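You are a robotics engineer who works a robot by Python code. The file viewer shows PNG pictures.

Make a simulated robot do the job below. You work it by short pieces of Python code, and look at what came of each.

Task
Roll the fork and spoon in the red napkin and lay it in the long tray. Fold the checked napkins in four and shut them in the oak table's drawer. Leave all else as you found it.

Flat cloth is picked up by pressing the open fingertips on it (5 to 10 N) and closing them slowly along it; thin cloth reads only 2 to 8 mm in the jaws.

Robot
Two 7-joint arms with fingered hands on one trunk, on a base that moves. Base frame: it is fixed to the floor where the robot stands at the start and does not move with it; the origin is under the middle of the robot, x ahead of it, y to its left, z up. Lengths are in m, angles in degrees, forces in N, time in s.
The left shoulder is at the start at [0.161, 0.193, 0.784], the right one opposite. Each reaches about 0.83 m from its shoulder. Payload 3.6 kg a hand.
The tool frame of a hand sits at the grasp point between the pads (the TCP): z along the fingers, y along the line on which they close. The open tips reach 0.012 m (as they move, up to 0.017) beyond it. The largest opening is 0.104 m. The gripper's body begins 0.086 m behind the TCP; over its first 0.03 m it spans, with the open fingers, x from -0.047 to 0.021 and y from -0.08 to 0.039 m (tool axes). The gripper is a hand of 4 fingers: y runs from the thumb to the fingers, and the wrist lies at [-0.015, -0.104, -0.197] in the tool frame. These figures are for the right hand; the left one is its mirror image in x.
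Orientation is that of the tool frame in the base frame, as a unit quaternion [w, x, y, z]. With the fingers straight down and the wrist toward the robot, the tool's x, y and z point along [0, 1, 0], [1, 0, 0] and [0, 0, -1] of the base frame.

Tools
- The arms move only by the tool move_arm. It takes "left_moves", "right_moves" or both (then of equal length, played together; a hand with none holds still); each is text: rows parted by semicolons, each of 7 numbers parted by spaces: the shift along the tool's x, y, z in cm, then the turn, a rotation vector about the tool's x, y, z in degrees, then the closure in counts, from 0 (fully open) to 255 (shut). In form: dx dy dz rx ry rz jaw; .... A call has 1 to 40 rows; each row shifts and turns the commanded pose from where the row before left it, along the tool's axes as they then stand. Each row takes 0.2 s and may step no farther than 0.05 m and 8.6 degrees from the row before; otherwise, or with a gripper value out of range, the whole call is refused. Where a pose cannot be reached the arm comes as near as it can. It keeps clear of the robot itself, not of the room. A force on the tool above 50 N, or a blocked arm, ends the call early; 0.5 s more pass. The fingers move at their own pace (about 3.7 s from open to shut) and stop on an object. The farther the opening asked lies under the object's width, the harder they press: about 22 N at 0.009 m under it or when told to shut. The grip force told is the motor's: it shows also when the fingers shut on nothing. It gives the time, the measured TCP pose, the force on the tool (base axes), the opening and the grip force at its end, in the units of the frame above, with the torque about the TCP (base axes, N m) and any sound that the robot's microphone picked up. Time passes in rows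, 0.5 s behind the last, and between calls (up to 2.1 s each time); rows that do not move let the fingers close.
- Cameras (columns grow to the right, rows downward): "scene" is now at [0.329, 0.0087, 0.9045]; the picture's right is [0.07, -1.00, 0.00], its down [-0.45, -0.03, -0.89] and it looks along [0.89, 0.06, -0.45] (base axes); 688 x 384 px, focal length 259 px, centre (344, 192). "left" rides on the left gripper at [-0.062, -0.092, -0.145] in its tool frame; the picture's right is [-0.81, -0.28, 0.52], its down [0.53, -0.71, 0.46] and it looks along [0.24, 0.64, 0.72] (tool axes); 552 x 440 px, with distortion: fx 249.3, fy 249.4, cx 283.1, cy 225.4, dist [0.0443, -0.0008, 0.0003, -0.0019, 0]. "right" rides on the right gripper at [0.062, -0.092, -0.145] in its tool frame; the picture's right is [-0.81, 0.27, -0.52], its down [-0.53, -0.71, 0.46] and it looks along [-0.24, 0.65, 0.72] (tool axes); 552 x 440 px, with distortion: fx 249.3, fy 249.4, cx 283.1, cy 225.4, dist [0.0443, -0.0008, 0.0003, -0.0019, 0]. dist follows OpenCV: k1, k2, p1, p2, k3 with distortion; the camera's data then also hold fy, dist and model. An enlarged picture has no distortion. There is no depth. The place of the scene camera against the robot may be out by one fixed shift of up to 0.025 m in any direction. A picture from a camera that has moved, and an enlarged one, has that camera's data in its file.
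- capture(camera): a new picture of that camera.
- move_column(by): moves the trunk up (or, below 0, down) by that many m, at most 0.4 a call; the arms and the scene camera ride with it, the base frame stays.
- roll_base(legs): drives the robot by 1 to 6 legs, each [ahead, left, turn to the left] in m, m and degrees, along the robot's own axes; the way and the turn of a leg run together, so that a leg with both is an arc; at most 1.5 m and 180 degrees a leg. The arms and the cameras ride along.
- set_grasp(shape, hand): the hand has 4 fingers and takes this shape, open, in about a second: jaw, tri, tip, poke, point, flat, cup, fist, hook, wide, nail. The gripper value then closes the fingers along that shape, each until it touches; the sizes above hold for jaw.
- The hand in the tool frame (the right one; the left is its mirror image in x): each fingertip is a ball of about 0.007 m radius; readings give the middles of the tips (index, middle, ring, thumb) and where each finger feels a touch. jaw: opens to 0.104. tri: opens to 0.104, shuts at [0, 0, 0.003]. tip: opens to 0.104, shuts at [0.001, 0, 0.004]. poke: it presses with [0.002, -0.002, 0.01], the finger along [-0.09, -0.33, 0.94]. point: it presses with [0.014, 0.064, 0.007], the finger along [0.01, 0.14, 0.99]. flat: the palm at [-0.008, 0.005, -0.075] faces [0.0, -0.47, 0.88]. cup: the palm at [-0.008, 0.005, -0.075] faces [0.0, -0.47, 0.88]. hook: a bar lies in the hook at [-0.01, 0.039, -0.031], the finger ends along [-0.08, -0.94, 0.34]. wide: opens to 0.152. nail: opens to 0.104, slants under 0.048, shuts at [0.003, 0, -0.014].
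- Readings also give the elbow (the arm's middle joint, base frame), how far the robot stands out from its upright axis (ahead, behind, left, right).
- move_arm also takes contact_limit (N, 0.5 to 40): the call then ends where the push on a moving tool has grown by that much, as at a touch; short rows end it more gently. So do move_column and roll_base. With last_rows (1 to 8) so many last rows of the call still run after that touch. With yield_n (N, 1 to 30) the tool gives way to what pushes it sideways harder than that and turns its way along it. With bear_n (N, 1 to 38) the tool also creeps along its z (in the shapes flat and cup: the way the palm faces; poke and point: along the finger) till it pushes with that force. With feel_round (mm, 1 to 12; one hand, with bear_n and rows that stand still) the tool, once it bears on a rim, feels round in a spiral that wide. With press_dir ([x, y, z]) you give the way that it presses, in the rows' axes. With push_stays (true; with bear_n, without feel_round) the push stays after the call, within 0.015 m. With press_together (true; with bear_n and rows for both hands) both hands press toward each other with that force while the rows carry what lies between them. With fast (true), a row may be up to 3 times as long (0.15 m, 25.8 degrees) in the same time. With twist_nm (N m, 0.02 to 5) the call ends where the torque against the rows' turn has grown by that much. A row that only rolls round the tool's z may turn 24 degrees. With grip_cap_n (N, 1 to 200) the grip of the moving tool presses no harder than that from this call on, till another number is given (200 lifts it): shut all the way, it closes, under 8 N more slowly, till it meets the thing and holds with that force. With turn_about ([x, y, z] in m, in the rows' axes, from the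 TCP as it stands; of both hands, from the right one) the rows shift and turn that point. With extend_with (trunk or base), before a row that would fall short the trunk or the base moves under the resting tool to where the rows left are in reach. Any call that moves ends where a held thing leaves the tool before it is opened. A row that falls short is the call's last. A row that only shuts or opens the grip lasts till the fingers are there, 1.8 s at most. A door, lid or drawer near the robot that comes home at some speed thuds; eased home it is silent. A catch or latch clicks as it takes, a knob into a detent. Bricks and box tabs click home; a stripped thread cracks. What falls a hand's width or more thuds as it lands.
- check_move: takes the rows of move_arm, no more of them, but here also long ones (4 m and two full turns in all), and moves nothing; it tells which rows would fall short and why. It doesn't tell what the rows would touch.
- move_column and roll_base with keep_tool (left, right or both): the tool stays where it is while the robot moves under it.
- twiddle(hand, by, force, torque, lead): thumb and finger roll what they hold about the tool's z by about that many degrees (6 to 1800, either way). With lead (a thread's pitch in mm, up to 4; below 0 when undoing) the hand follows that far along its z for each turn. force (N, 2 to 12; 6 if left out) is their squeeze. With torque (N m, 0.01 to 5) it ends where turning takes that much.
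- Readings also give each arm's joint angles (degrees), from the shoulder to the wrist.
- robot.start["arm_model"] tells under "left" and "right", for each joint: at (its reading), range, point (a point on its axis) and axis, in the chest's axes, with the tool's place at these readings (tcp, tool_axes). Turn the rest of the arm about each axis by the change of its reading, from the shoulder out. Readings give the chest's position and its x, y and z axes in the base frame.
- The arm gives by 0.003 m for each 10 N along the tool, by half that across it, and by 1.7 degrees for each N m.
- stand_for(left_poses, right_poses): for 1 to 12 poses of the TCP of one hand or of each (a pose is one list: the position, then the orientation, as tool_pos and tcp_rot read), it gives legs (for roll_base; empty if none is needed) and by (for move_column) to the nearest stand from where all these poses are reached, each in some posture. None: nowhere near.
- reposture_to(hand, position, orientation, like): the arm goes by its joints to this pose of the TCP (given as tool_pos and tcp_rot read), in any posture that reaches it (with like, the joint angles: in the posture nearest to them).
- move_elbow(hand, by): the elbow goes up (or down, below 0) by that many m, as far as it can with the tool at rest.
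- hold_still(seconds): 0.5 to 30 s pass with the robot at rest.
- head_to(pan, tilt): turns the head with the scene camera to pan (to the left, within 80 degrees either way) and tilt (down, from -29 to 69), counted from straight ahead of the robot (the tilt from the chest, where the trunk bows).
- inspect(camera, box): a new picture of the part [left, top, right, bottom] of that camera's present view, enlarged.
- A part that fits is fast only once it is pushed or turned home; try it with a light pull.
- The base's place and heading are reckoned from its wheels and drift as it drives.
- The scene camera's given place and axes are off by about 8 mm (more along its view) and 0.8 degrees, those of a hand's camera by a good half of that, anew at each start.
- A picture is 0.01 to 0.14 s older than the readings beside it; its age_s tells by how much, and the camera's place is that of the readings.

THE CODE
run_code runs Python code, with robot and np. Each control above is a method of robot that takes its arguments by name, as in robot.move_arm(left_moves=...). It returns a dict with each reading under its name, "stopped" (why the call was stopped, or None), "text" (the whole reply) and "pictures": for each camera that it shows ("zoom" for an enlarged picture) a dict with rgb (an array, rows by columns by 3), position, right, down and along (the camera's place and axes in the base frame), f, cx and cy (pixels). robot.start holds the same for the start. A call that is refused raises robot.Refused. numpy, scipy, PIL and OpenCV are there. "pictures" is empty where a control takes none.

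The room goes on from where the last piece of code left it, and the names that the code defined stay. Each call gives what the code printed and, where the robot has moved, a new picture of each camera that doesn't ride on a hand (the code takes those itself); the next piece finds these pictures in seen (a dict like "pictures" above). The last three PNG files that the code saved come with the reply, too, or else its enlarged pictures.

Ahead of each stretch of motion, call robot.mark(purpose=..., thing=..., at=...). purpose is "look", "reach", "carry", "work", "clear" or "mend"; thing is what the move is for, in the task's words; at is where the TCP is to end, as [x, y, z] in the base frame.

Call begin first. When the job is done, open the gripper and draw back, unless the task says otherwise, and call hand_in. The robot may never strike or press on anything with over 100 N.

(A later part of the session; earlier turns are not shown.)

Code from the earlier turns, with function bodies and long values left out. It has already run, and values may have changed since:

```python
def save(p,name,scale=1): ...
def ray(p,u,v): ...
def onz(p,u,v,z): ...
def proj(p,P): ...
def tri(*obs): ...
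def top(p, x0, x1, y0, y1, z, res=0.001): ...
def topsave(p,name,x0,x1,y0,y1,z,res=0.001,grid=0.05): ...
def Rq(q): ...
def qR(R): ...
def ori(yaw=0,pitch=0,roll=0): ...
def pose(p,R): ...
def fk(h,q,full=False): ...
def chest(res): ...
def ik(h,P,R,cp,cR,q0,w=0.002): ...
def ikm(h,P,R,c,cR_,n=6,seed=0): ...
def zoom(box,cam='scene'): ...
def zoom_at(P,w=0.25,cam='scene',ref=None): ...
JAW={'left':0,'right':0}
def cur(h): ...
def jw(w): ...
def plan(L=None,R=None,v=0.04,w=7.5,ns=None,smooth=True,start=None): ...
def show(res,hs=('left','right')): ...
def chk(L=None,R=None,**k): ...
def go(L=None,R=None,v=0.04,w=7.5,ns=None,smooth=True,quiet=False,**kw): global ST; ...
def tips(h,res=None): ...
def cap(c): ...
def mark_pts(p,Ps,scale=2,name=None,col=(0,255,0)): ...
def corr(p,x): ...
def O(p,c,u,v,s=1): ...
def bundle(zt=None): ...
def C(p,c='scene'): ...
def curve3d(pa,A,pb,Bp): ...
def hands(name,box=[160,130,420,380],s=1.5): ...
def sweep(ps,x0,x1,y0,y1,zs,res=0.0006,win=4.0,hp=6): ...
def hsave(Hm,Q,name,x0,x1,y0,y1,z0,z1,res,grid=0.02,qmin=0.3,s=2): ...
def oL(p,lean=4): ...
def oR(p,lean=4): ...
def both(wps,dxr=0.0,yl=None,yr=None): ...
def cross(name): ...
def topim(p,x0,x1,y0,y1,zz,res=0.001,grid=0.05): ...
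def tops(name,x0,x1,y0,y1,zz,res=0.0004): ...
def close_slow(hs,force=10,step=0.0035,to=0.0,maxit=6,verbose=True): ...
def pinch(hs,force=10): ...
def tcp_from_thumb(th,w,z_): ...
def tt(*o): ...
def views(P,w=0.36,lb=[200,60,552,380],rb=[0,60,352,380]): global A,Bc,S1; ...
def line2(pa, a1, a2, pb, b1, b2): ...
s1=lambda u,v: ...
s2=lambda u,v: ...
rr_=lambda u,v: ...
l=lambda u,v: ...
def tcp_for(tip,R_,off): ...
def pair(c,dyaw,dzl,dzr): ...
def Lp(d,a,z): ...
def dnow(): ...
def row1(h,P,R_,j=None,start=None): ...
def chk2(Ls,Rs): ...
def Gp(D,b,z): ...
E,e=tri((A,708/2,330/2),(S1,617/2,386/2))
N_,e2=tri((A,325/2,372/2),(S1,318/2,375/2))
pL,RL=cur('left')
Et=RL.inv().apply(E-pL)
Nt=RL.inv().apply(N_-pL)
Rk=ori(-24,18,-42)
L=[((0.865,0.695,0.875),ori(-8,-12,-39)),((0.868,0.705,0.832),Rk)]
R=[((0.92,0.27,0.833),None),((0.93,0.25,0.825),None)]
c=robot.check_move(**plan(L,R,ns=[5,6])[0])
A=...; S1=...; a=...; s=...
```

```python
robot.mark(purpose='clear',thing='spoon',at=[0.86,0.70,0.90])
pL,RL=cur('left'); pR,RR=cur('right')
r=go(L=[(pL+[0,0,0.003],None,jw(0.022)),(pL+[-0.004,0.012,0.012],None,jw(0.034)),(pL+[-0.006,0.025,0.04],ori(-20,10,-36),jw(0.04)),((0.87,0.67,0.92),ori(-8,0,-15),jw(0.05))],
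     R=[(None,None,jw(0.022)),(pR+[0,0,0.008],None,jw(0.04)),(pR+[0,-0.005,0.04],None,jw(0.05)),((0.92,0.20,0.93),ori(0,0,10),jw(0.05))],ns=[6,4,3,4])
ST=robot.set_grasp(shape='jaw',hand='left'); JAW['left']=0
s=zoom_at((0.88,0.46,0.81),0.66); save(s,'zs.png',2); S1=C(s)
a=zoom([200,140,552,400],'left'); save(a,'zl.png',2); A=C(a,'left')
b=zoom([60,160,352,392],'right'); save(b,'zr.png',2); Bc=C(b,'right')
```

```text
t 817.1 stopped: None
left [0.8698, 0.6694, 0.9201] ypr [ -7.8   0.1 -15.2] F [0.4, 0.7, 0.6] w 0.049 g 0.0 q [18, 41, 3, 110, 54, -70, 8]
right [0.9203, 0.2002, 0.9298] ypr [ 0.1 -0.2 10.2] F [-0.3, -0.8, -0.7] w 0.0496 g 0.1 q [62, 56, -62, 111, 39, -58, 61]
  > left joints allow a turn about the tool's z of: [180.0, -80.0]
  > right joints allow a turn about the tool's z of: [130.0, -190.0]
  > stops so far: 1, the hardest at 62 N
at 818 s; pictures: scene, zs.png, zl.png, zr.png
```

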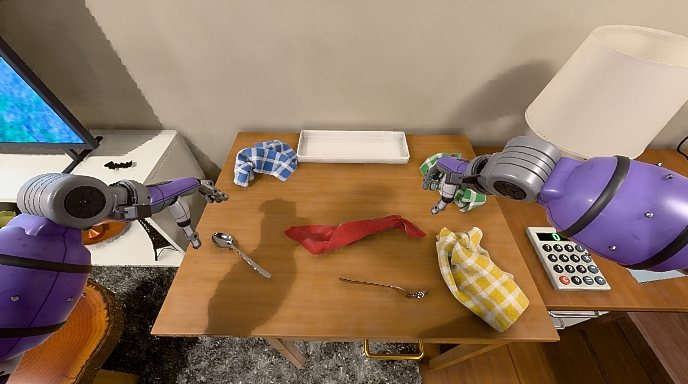

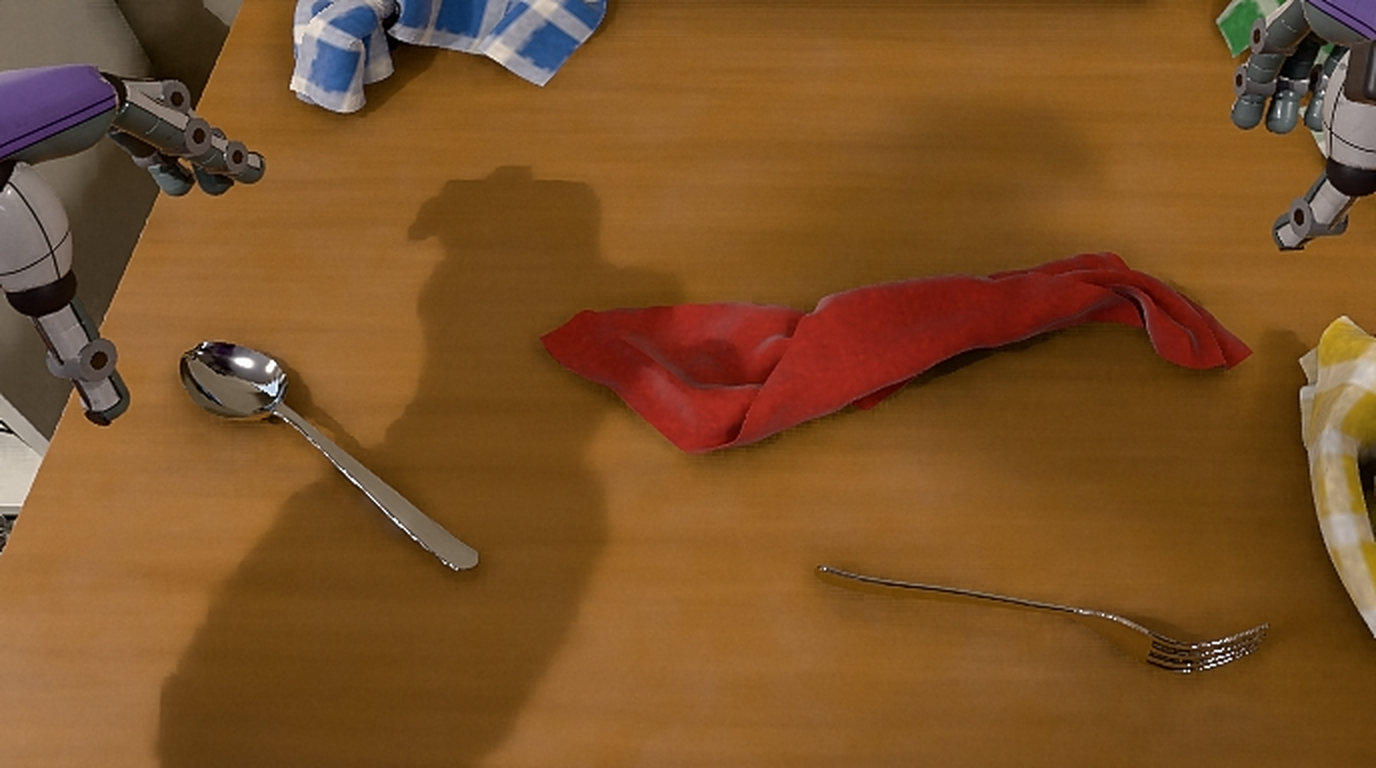

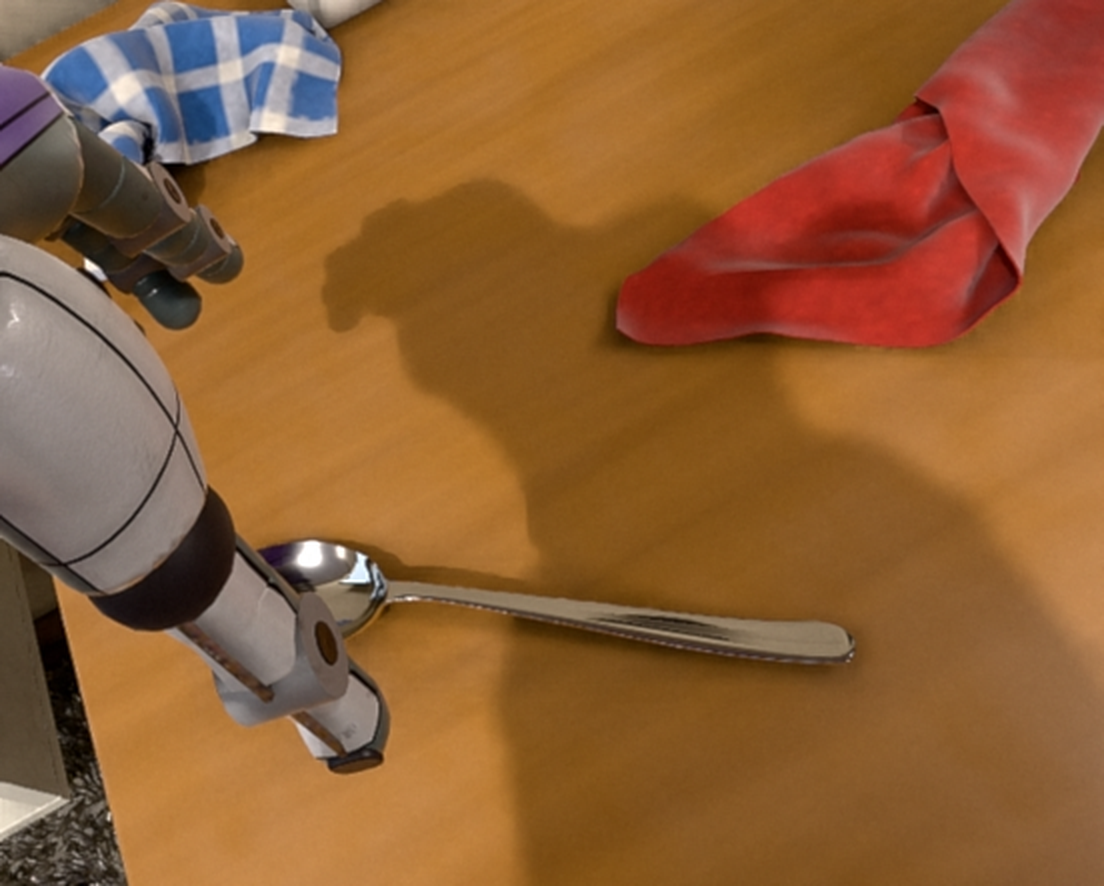

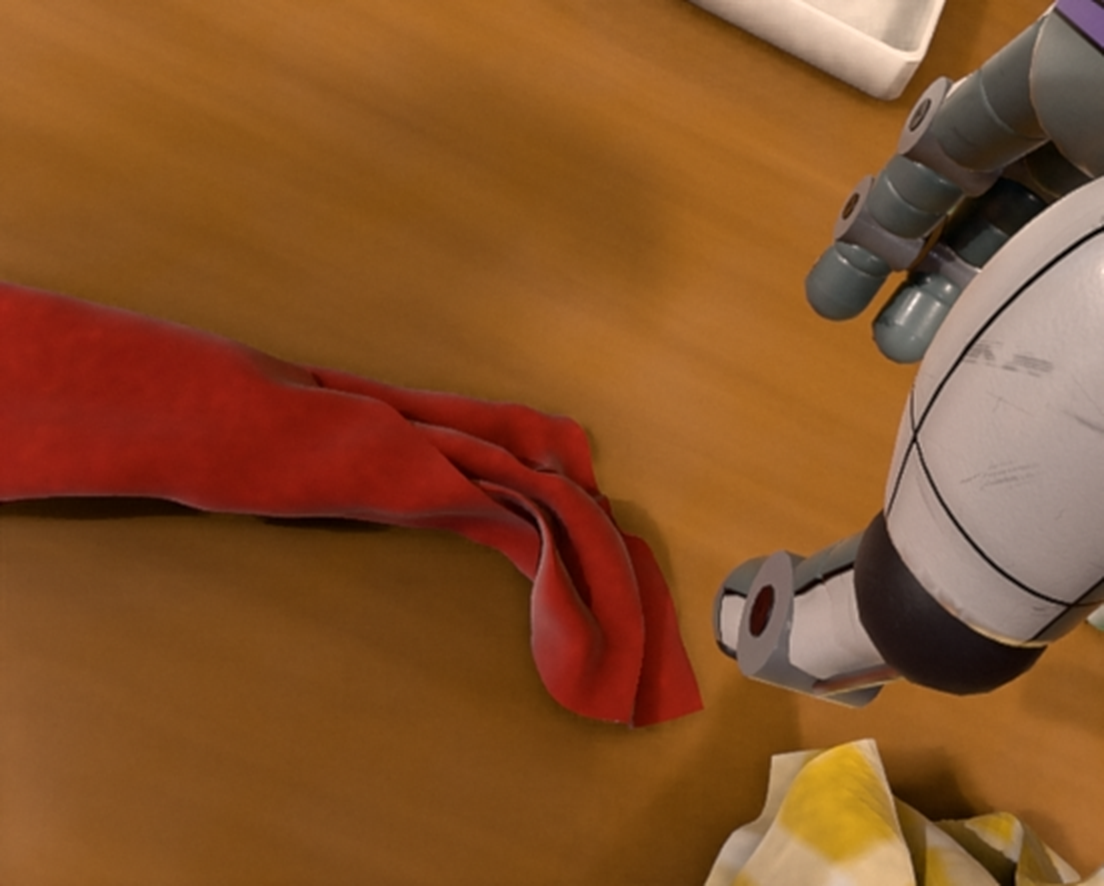

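```python
print(tt((S1,541/2,340/2),(A,617/2,327/2)), tt((S1,585/2,311/2),(A,625/2,280/2)))
topsave(S1,'t.png',0.72,1.0,0.15,0.76,0.805,res=0.0005)
print(ST['text'])
```

```text
([0.9035, 0.5416, 0.8102], [0.0005, 0.0005]) ([0.9228, 0.523, 0.8047], [0.0005, 0.0005])
clock: 818.0
left_tool_pos: [0.8696, 0.6706, 0.9197]
left_tcp_rot: [0.089, 0.747, 0.651, -0.098]
left_force: [0.4, 0.5, 0.6]
left_moment: [-0.02, 0.07, -0.05]
left_gripper_width: 0.1014
left_finger_force: 0.1
left_shape: jaw
left_fingertips: [[-0.0063, 0.0566, 0.0031], [0.0112, 0.0534, 0.004], [0.0272, 0.0527, 0.0007], [-0.0001, -0.0585, 0.0015]]
left_joint angles: [17.8, 40.7, 3.0, 109.8, 53.9, -69.8, 8.1]
left_elbow: [0.495, 0.785, 1.036]
right_tool_pos: [0.9202, 0.2, 0.9301]
right_tcp_rot: [-0.063, 0.704, 0.704, 0.061]
right_force: [-0.3, -0.7, -0.3]
right_moment: [0.09, -0.03, 0.04]
right_gripper_width: 0.0496
right_finger_force: 0.1
right_shape: jaw
right_fingertips: [[0.0061, 0.0316, 0.0049], [-0.0107, 0.0323, 0.0039], [-0.0283, 0.0319, -0.0002], [-0.0002, -0.0322, 0.0031]]
right_joint angles: [61.8, 56.6, -62.4, 111.4, 39.2, -58.5, 60.6]
right_elbow: [0.61, -0.051, 1.144]
trunk travel left (down, up): [-0.494, 0.042]
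robot x, y, heading: [0.4239, 0.3864, 0.2]
stands out: [0.56, 0.26, 0.47, 0.51]
chest position: [0.4423, 0.3873, 1.2764]
chest axes: [[0.9592, 0.0022, -0.2828], [-0.0023, 1.0, 0.0], [0.2828, 0.0006, 0.9592]]
head pan, tilt: [0.0, 50.0]
stops so far: 1, the hardest at 62 N
at 818 s; pictures: t.png
```

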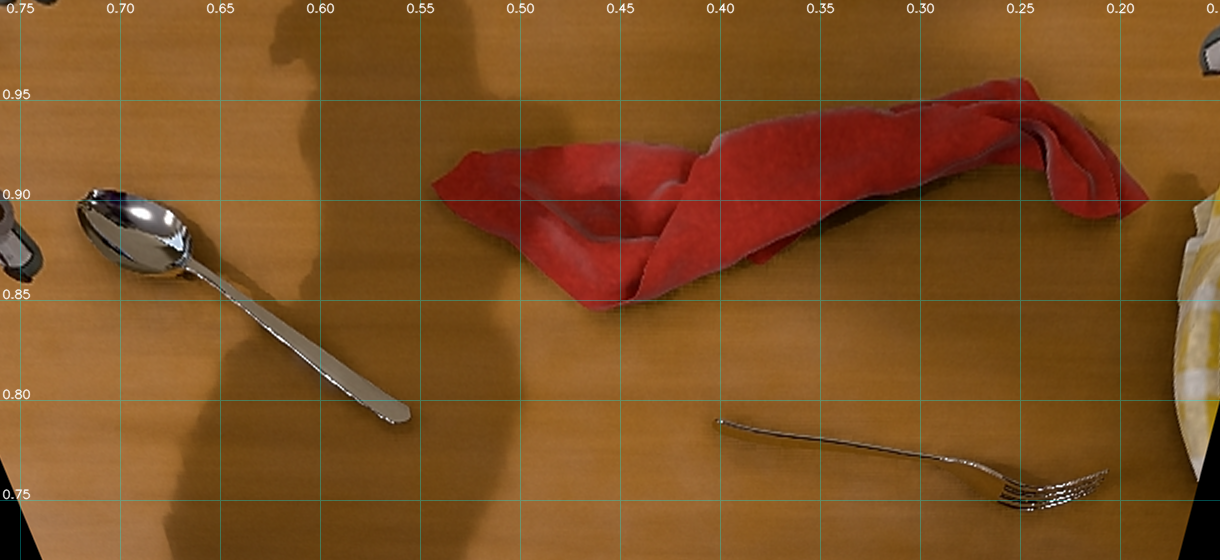

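```python
robot.mark(purpose='reach',thing='red napkin',at=[0.903,0.514,0.812])
r=go(L=[((0.898,0.54,0.868),ori(0,-0.5,-3),jw(0.056)),((0.903,0.514,0.8165),ori(0,-0.5,0),jw(0.048))],ns=[6,4],quiet=True)
r=pinch(['left'],6)
pL=cur('left')[0]
r=go(L=[(pL+[0,0,0.010],None),(pL+[0,-0.005,0.045],None)],ns=[2,2],grip_cap_n=20)
a=zoom([200,140,452,340],'left'); save(a,'zl.png',2); A=C(a,'left')
for z_,rol in [(1.16,-30),(1.19,-30),(1.19,-45),(1.22,-45)]:
    print(z_,rol,robot.check_move(**plan(L=[((0.92,0.45,z_),ori(0,0,rol))])[0])['text'].split('\n')[0])
```

```text
t 826.5 stopped: None
left [0.9036, 0.5128, 0.8114] ypr [-0.  -0.6 -0.4] F [1.6, -0.1, 5.5] w 0.0045 g 22.1 q [28, 17, -27, 100, 3, -69, 30]
  > left_mean force: [1.13, 0.9, 6.65]
  > left_touch: [[-0.0088, 0.0098, 0.0115], -, -, -]
  > right_mean force: [-0.27, -0.68, -0.3]
  > left joints allow a turn about the tool's z of: [140.0, -140.0]
  > stops so far: 1, the hardest at 62 N
[[-0.0044, 0.0091, 0.0039], [0.0119, 0.007, 0.0029], [0.0272, 0.0034, 0.001], [-0.0004, -0.0034, -0.0001]]
t 827.8 stopped: None
left [0.9022, 0.5084, 0.8536] ypr [-0.  -0.8 -0.2] F [0.5, 0.7, 0.5] w 0.002 g 20.1 q [29, 17, -26, 106, 4, -78, 30]
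  > left joints allow a turn about the tool's z of: [200.0, -110.0]
  > stops so far: 1, the hardest at 62 N
1.16 -30 every row is in reach
1.19 -30 every row is in reach
1.19 -45 every row is in reach
1.22 -45 every row is in reach
at 828 s; pictures: scene, zl.png
```

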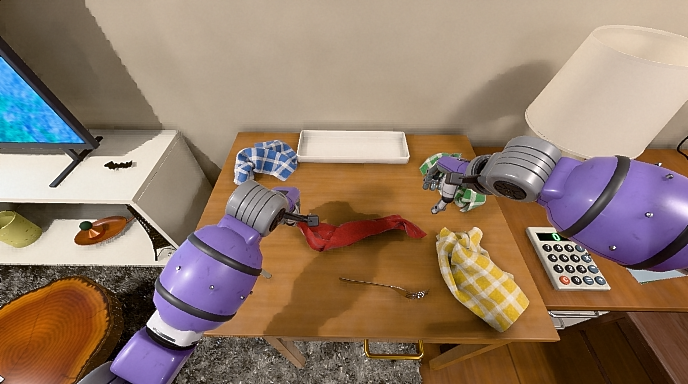

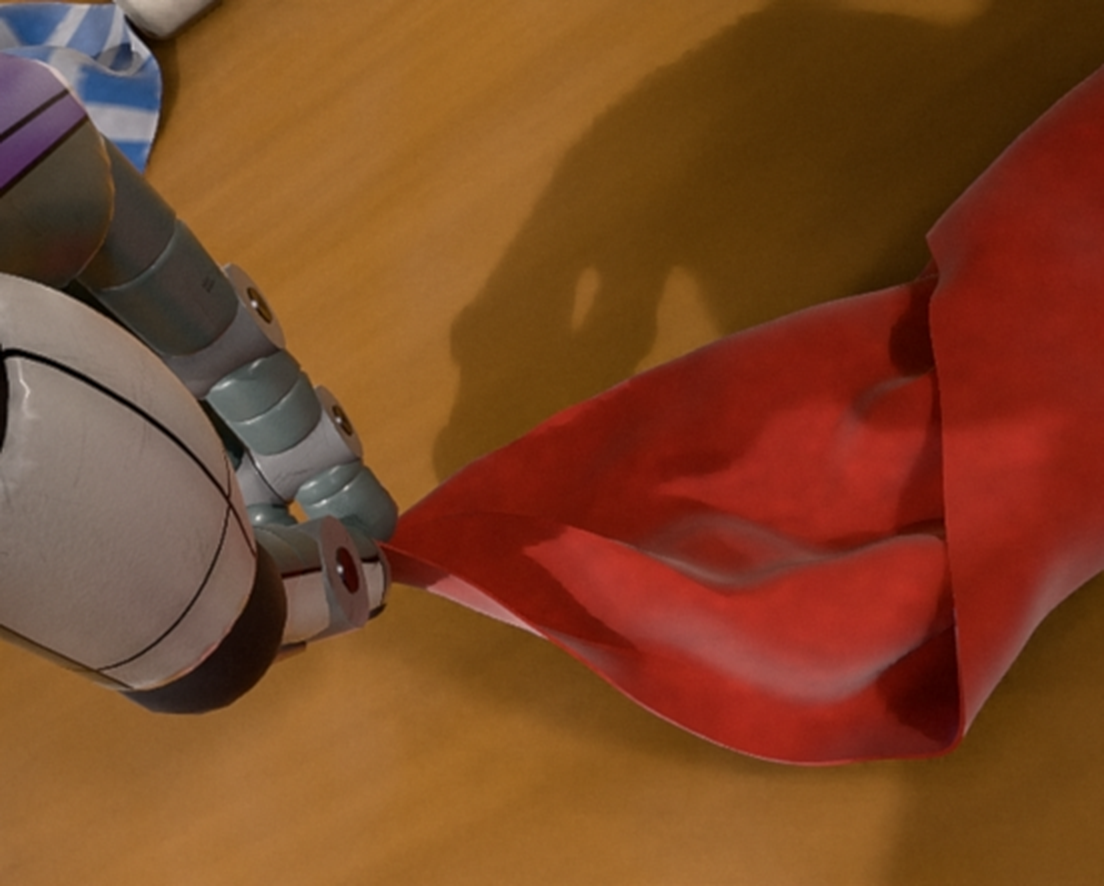

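```python
robot.mark(purpose='work',thing='red napkin',at=[0.95,0.45,1.20])
r=go(L=[((0.925,0.45,0.99),ori(0,0,-20)),((0.95,0.45,1.20),ori(0,0,-45))],v=0.035)
ST=robot.hold_still(seconds=1.0)
s=zoom_at((0.95,0.44,1.0),0.6); save(s,'zs.png',2); S1=C(s)
b=cap('right'); save(b,'zr.png',2); Bc=C(b,'right')
a=cap('left'); save(a,'zl.png',2); A=C(a,'left')
```

```text
t 830.6 stopped: None
left [0.9498, 0.4485, 1.1998] ypr [  0.   -0.  -44.9] F [0.0, 0.5, 0.5] w 0.0017 g 20.2 q [63, 14, -7, 111, 48, -98, 51]
  > left joints allow a turn about the tool's z of: [150.0, -150.0]
  > stops so far: 1, the hardest at 62 N
at 833 s; pictures: scene, zs.png, zr.png, zl.png
```

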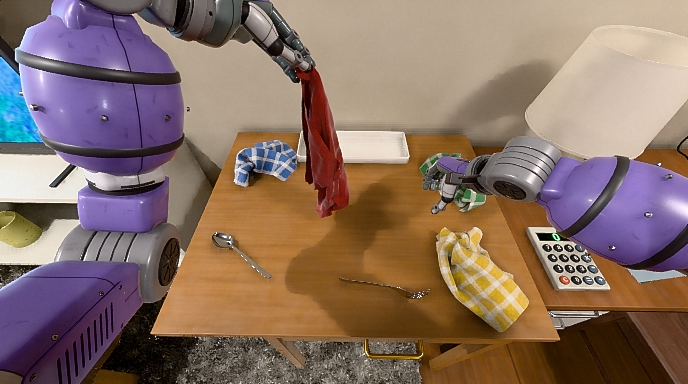

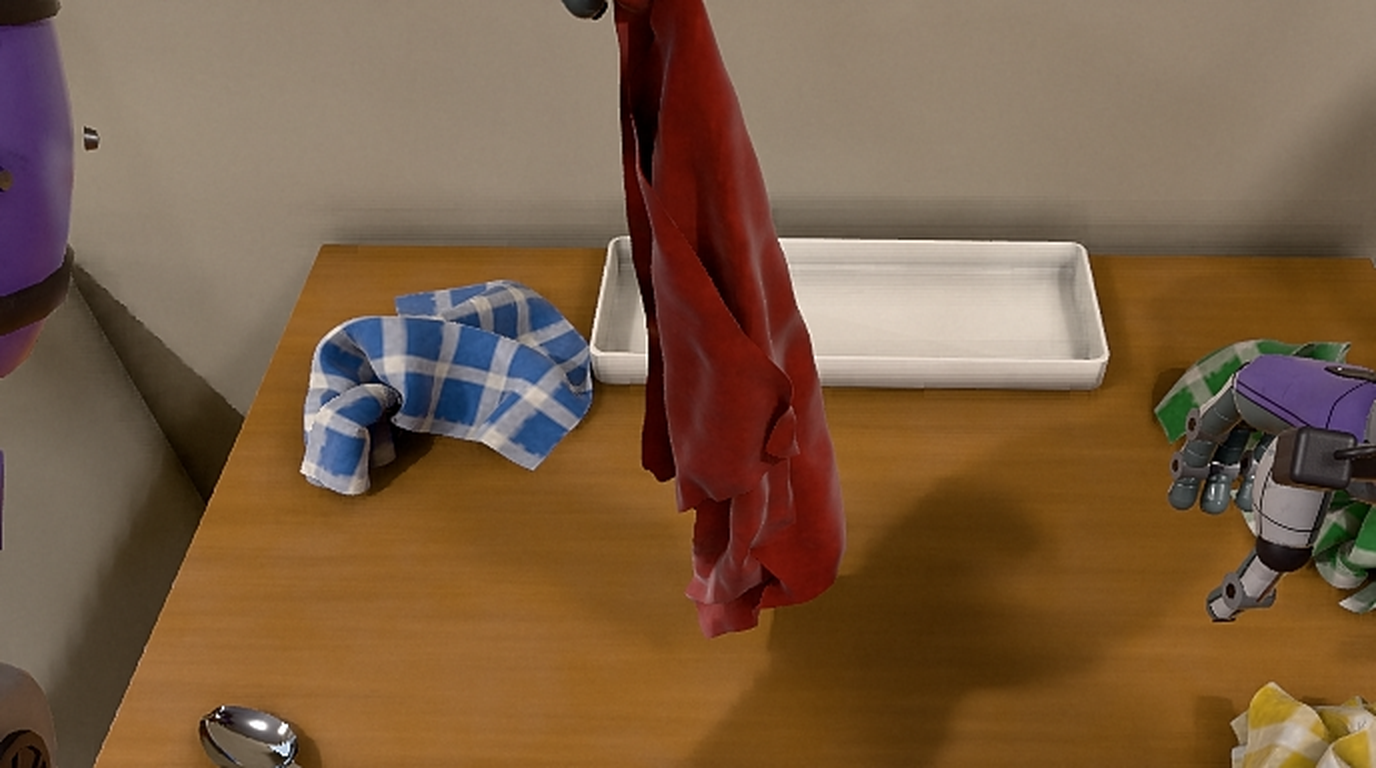

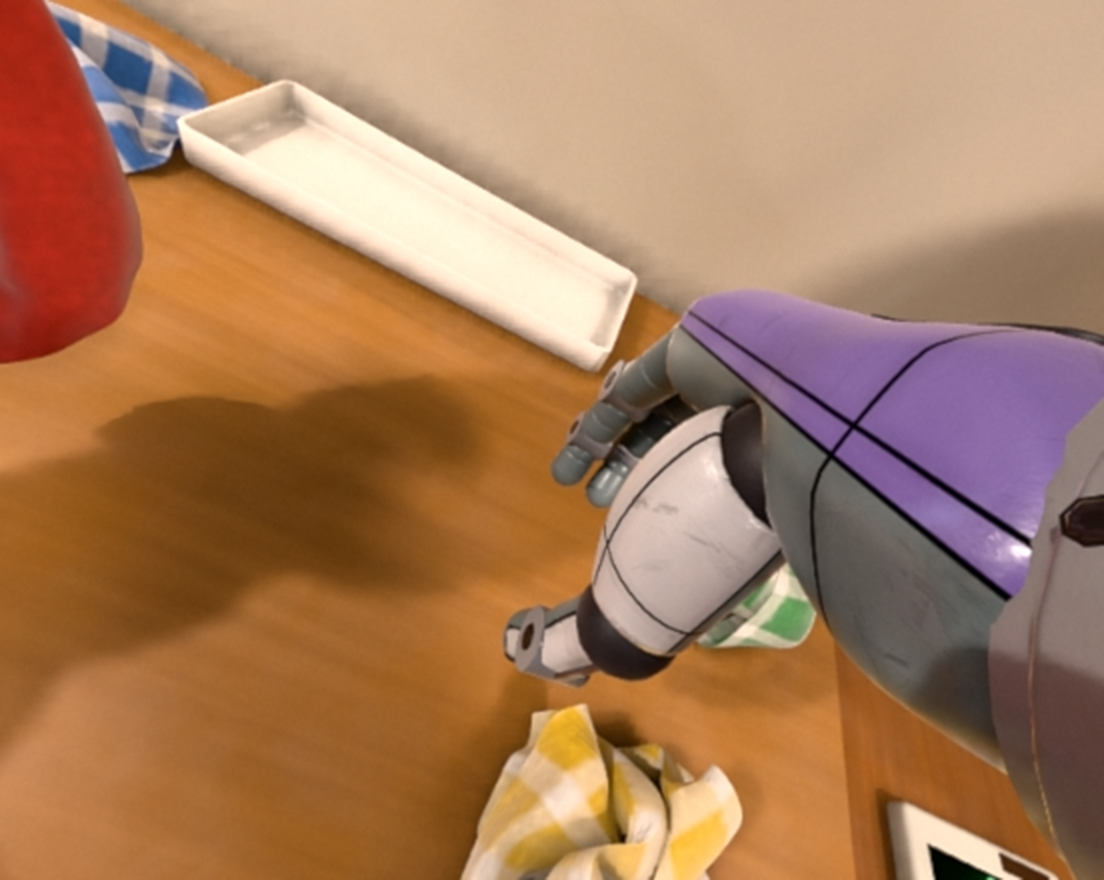

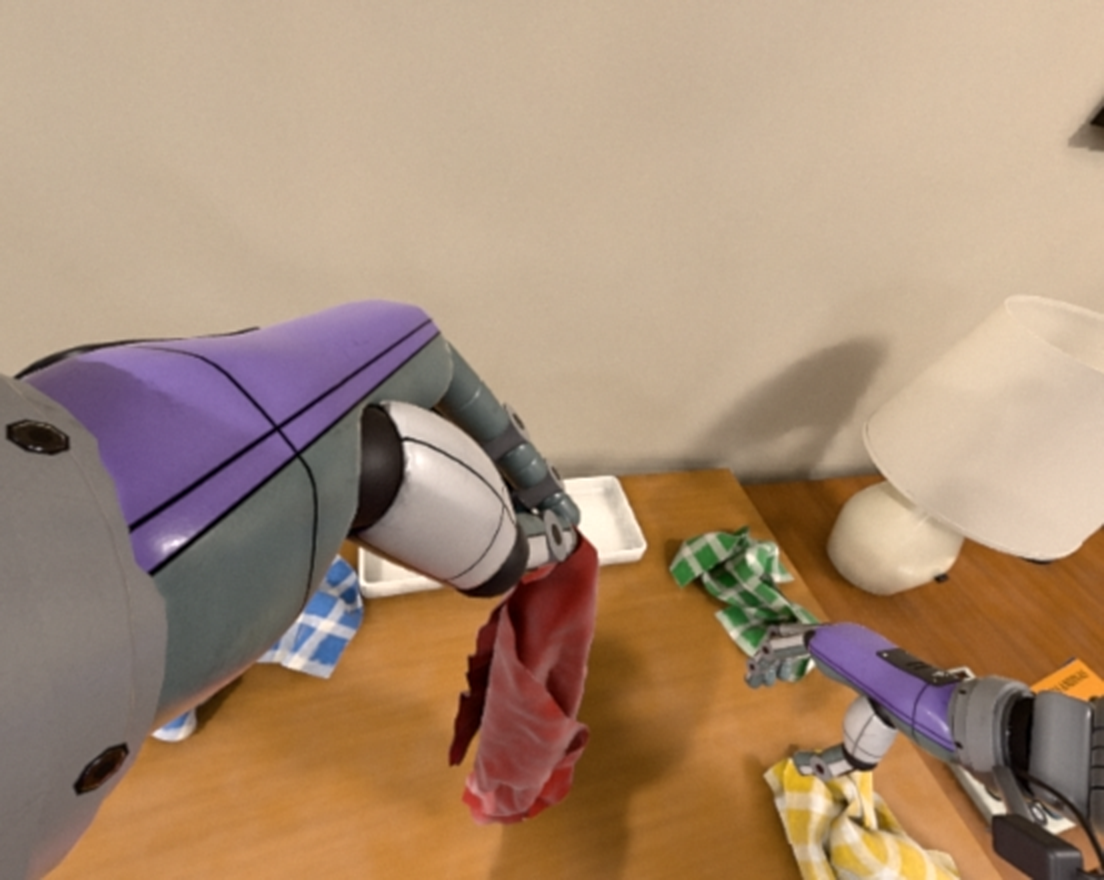

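```python
s=zoom([280,140,410,213]); save(s,'zs.png',2); S1=C(s)
a=zoom([200,300,345,416],'left'); save(a,'zl.png',2); A=C(a,'left')
```

```text
at 836 s; pictures: zs.png, zl.png
```

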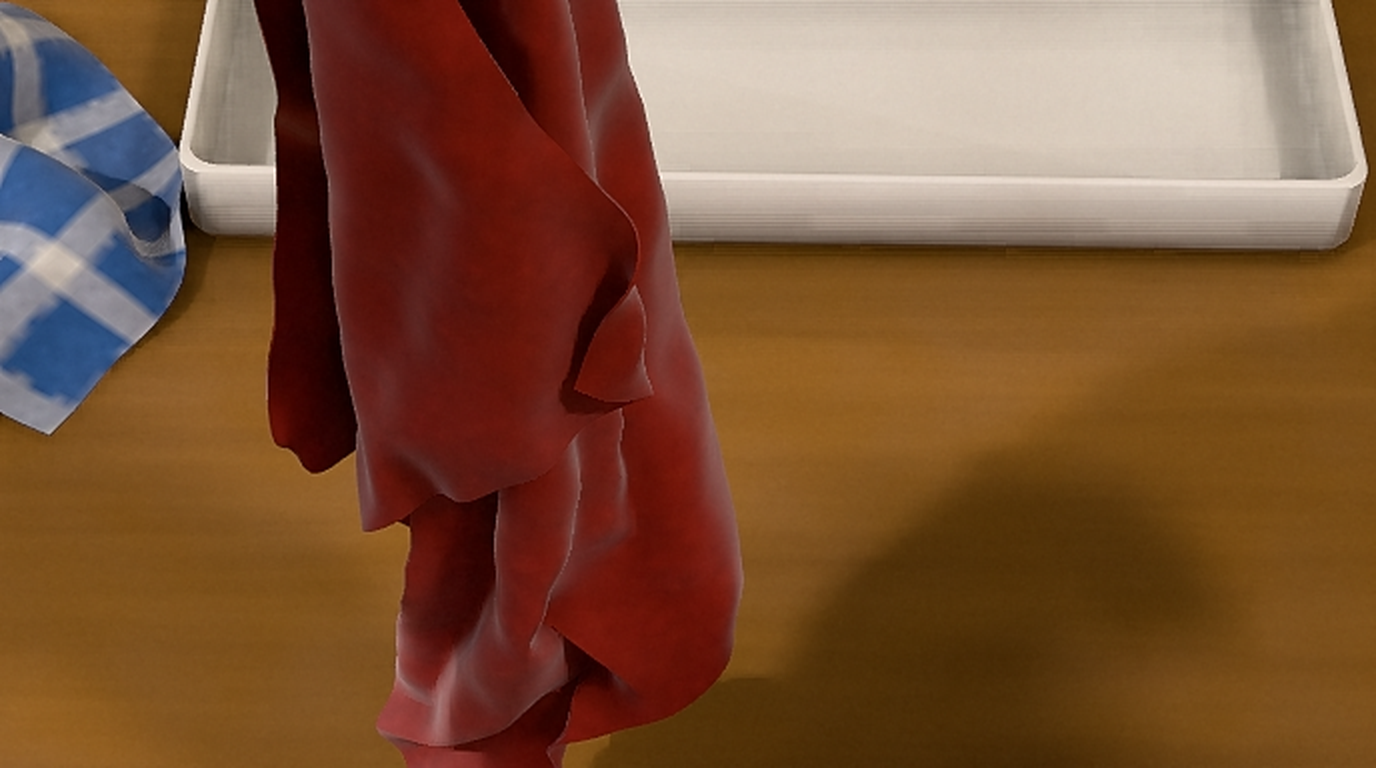

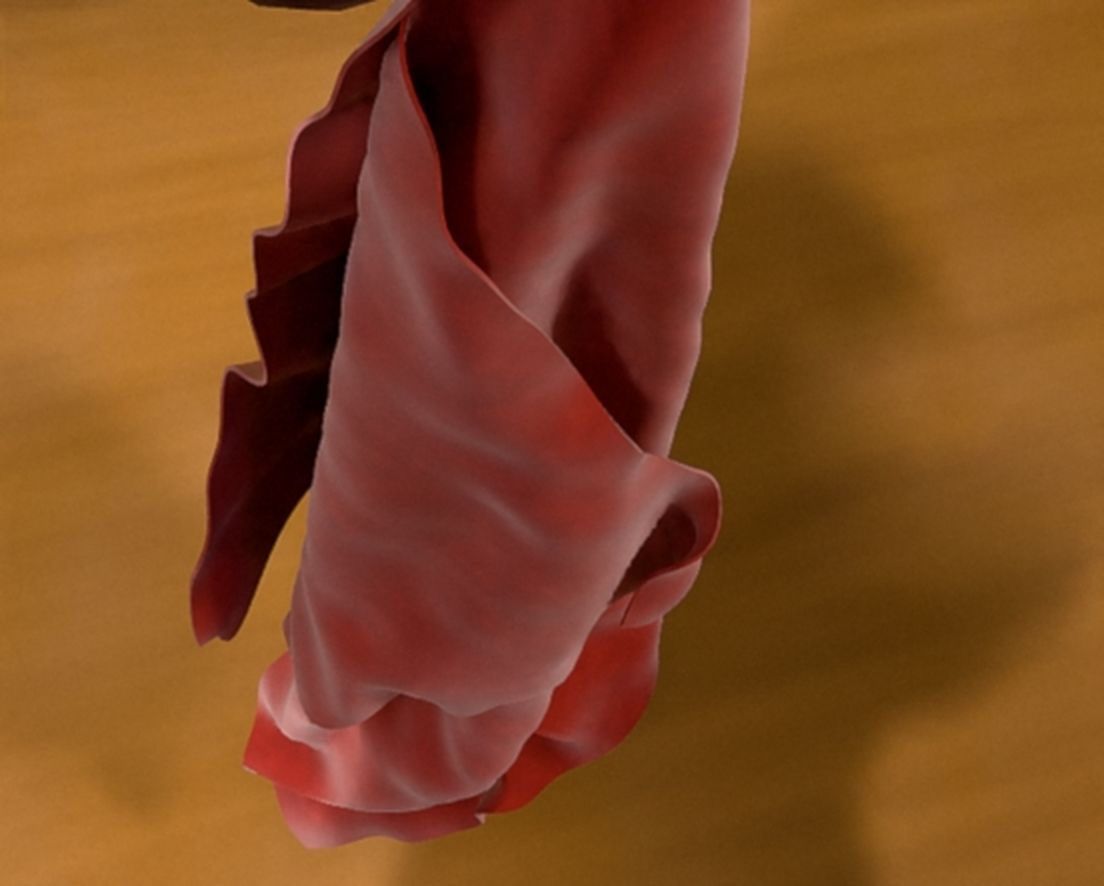

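```python
for n,(a_,b_) in dict(tip=((576,388),(621,626)),curltop=((636,286),(700,558)),bend=((638,240),(720,492)),low=((653,392),(660,620)),hem=((540,125),(642,452)),lowleft=((366,530),(325,727)),body=((743,580),(658,680)),other=((315,472),(203,645)),bot=((378,722),(245,766))).items():
    print(n,tt((S1,a_[0]/2,a_[1]/2),(A,b_[0]/2,b_[1]/2)))
```

```text
tip ([0.919, 0.4112, 0.9956], [0.0004, 0.0004])
curltop ([0.9212, 0.4011, 1.0193], [0.0012, 0.0012])
bend ([0.927, 0.3991, 1.0266], [0.0007, 0.0007])
low ([0.9207, 0.3998, 0.9903], [0.003, 0.003])
hem ([0.9291, 0.4166, 1.0518], [0.0, 0.0])
lowleft ([0.9255, 0.4548, 0.9465], [0.0012, 0.0012])
body ([0.9235, 0.3833, 0.9284], [0.0052, 0.0052])
other ([0.9457, 0.4704, 0.9395], [0.0018, 0.0018])
bot ([0.9386, 0.4609, 0.8614], [0.0006, 0.0006])
at 836 s; pictures: none, as the robot has not moved
```

```python
Rr=ori(0,0,65)
Rw=[((0.92,0.27,1.0),ori(0,0,40),jw(0.035)),((0.923,0.355,1.03),Rr,jw(0.028))]
print(robot.check_move(**plan(R=Rw+[((0.923,0.41,1.008),Rr)])[0])['text'])
robot.mark(purpose='reach',thing='red napkin',at=[0.923,0.41,1.008])
r=go(R=Rw,ns=[4,4])
s=zoom([280,120,440,210]); save(s,'zs.png',2); S1=C(s)
b=zoom([120,130,400,354],'right'); save(b,'zr.png',2); Bc=C(b,'right')
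a=zoom([200,280,380,424],'left'); save(a,'zl.png',2); A=C(a,'left')
```

```text
every row is in reach
right fingertips at the last pose, as now bent (base frame): [[0.955, 0.417, 1.012], [0.955, 0.409, 0.996], [0.955, 0.399, 0.983], [0.89, 0.413, 1.007]]
t 837.8 stopped: None
right [0.9223, 0.3548, 1.0304] ypr [-0.   0.2 65. ] F [-0.1, -1.0, 0.4] w 0.0291 g 0.1 q [52, 50, -53, 109, 63, -22, 68]
  > right joints allow a turn about the tool's z of: [180.0, -10.0]
  > stops so far: 1, the hardest at 62 N
at 839 s; pictures: scene, zs.png, zr.png, zl.png
```

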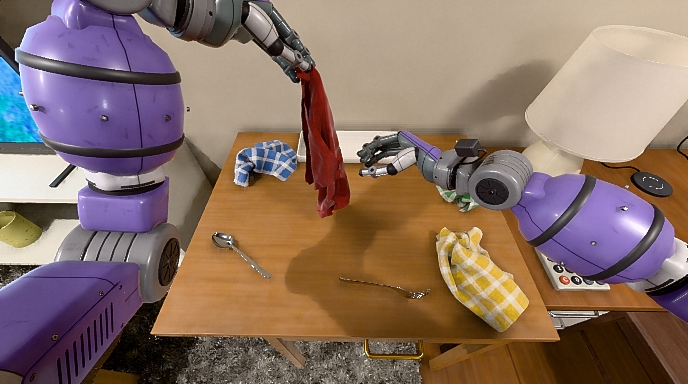

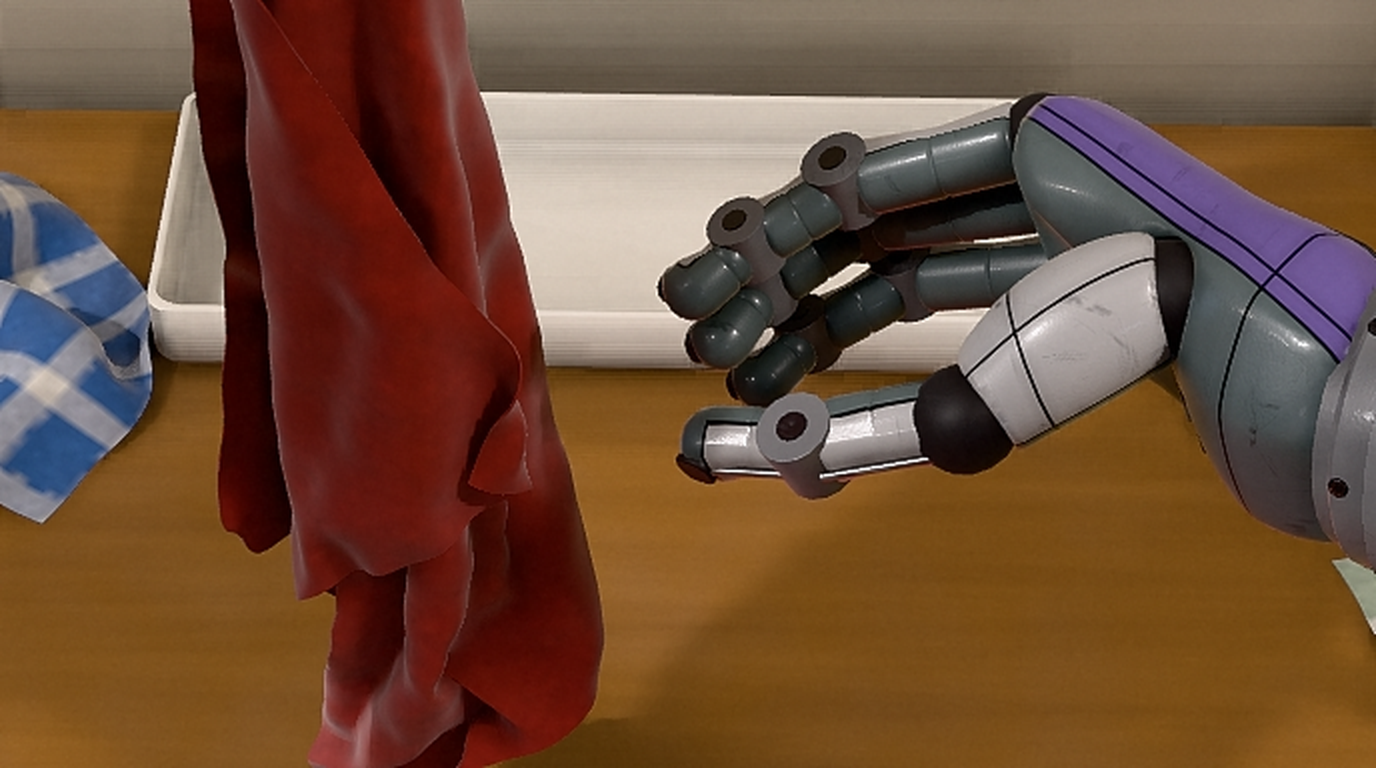

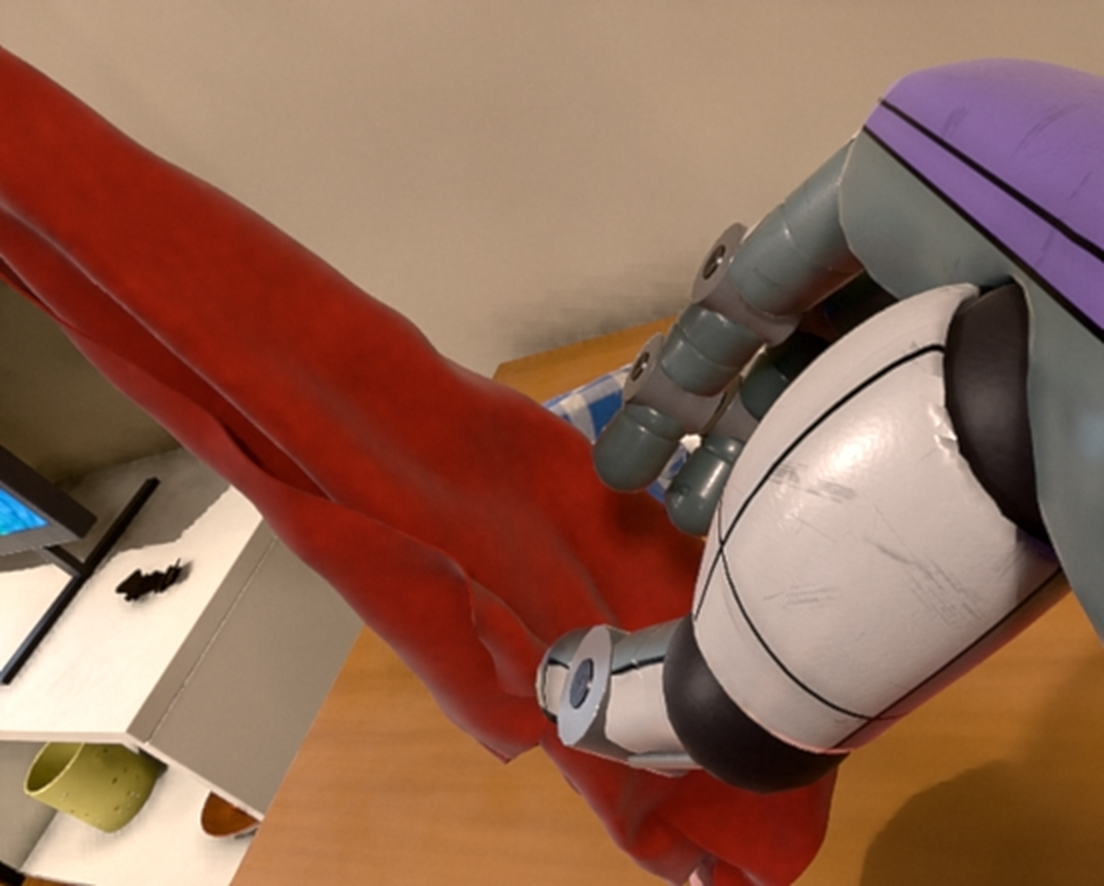

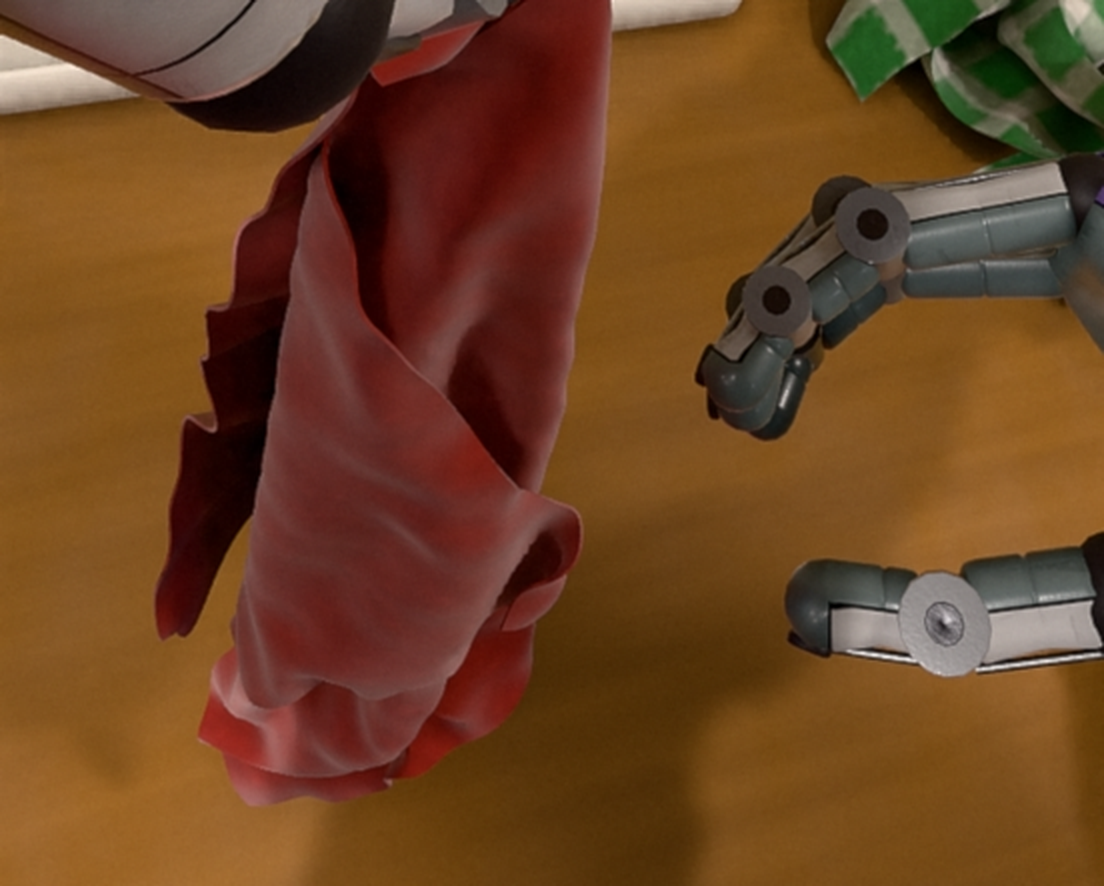

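```python
print('bend',tt((S1,520/2,365/2),(Bc,445/2,552/2),(A,581/2,520/2)))
print('curltop',tt((S1,519/2,402/2),(Bc,468/2,578/2),(A,565/2,575/2)))
print('tip',tt((S1,470/2,485/2),(Bc,497/2,675/2),(A,503/2,628/2)))
rs=[(440,0),(452,100),(465,190),(478,250),(484,305)]
rr=[(0,210),(100,305),(200,390),(270,445),(330,495),(450,570),(540,640)]
for a_ in rs:
    best=None
    for i in range(len(rr)-1):
        for t in np.linspace(0,1,20):
            b_=np.array(rr[i])*(1-t)+np.array(rr[i+1])*t
            P,e=tri((S1,a_[0]/2,a_[1]/2),(Bc,b_[0]/2,b_[1]/2))
            if best is None or e[0]<best[0]: best=(e[0],P,b_)
    print(a_,best)
```

```text
bend ([0.9259, 0.3998, 1.0309], [0.0027, 0.0024, 0.0003])
curltop ([0.9226, 0.4009, 1.022], [0.0025, 0.0049, 0.0034])
tip ([0.9192, 0.411, 0.9971], [0.0012, 0.0016, 0.0004])
(440, 0) (0.0001, array([0.9265, 0.4137, 1.1227]), array([ 31.5789, 240.    ]))
(452, 100) (0.0, array([0.9252, 0.4121, 1.1003]), array([142.1053, 340.7895]))
(465, 190) (0.0, array([0.9249, 0.4102, 1.0779]), array([244.2105, 424.7368]))
(478, 250) (0.0, array([0.9243, 0.4079, 1.0623]), array([311.0526, 479.2105]))
(484, 305) (0.0002, array([0.9262, 0.407 , 1.0447]), array([380.5263, 526.5789]))
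at 839 s; pictures: none, as the robot has not moved
```

```python
Rr=ori(-15,0,65)
Pp=tcp_for((0.9225,0.4065,1.001),Rr,[0,0,0.0035])
r=go(R=[(Pp+Rr.apply([0,0,-0.022]),Rr,jw(0.022)),(Pp,Rr,jw(0.02)),(None,None,255),(None,None,255)],ns=[3,4,5,2],grip_cap_n=16)
print(ST['right_fingertips'])
r=go(R=[(Pp+[-0.025,-0.03,0.01],Rr)],ns=[4],contact_limit=4)
s=zoom([280,110,460,211]); save(s,'zs.png',2); S1=C(s)
b=zoom([120,130,400,354],'right'); save(b,'zr.png',2); Bc=C(b,'right')
a=zoom([200,280,380,424],'left'); save(a,'zl.png',2); A=C(a,'left')
```

```text
t 842.1 stopped: stopped in row 11 (right hand): the held thing left the tool; the commanded pose is now the measured one
right [0.9216, 0.4037, 1.0014] ypr [-15.    0.   64.8] F [0.0, -1.0, -0.3] w 0.0069 g 0.0 q [33, 29, -38, 115, 18, -39, 91]
  > left_mean force: [0.22, 0.76, 0.03]
  > right_mean force: [0.08, -1.07, -0.31]
  > right joints allow a turn about the tool's z of: [130.0, -330.0]
  > stops so far: 1, the hardest at 62 N
  > stopped in row 11 (right hand): the held thing left the tool; the commanded pose is now the measured one
[[0.0058, 0.0095, 0.0029], [-0.0109, 0.009, 0.003], [-0.0286, 0.0089, -0.0002], [-0.0005, -0.003, 0.0003]]
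t 844.3 stopped: None
right [0.8964, 0.3744, 1.0127] ypr [-15.    0.   64.8] F [0.1, -0.9, -0.3] w 0.0 g 3.3 q [29, 35, -34, 122, 20, -40, 92]
  > right joints allow a turn about the tool's z of: [120.0, -340.0]
  > stops so far: 1, the hardest at 62 N
at 846 s; pictures: scene, zs.png, zr.png, zl.png
```

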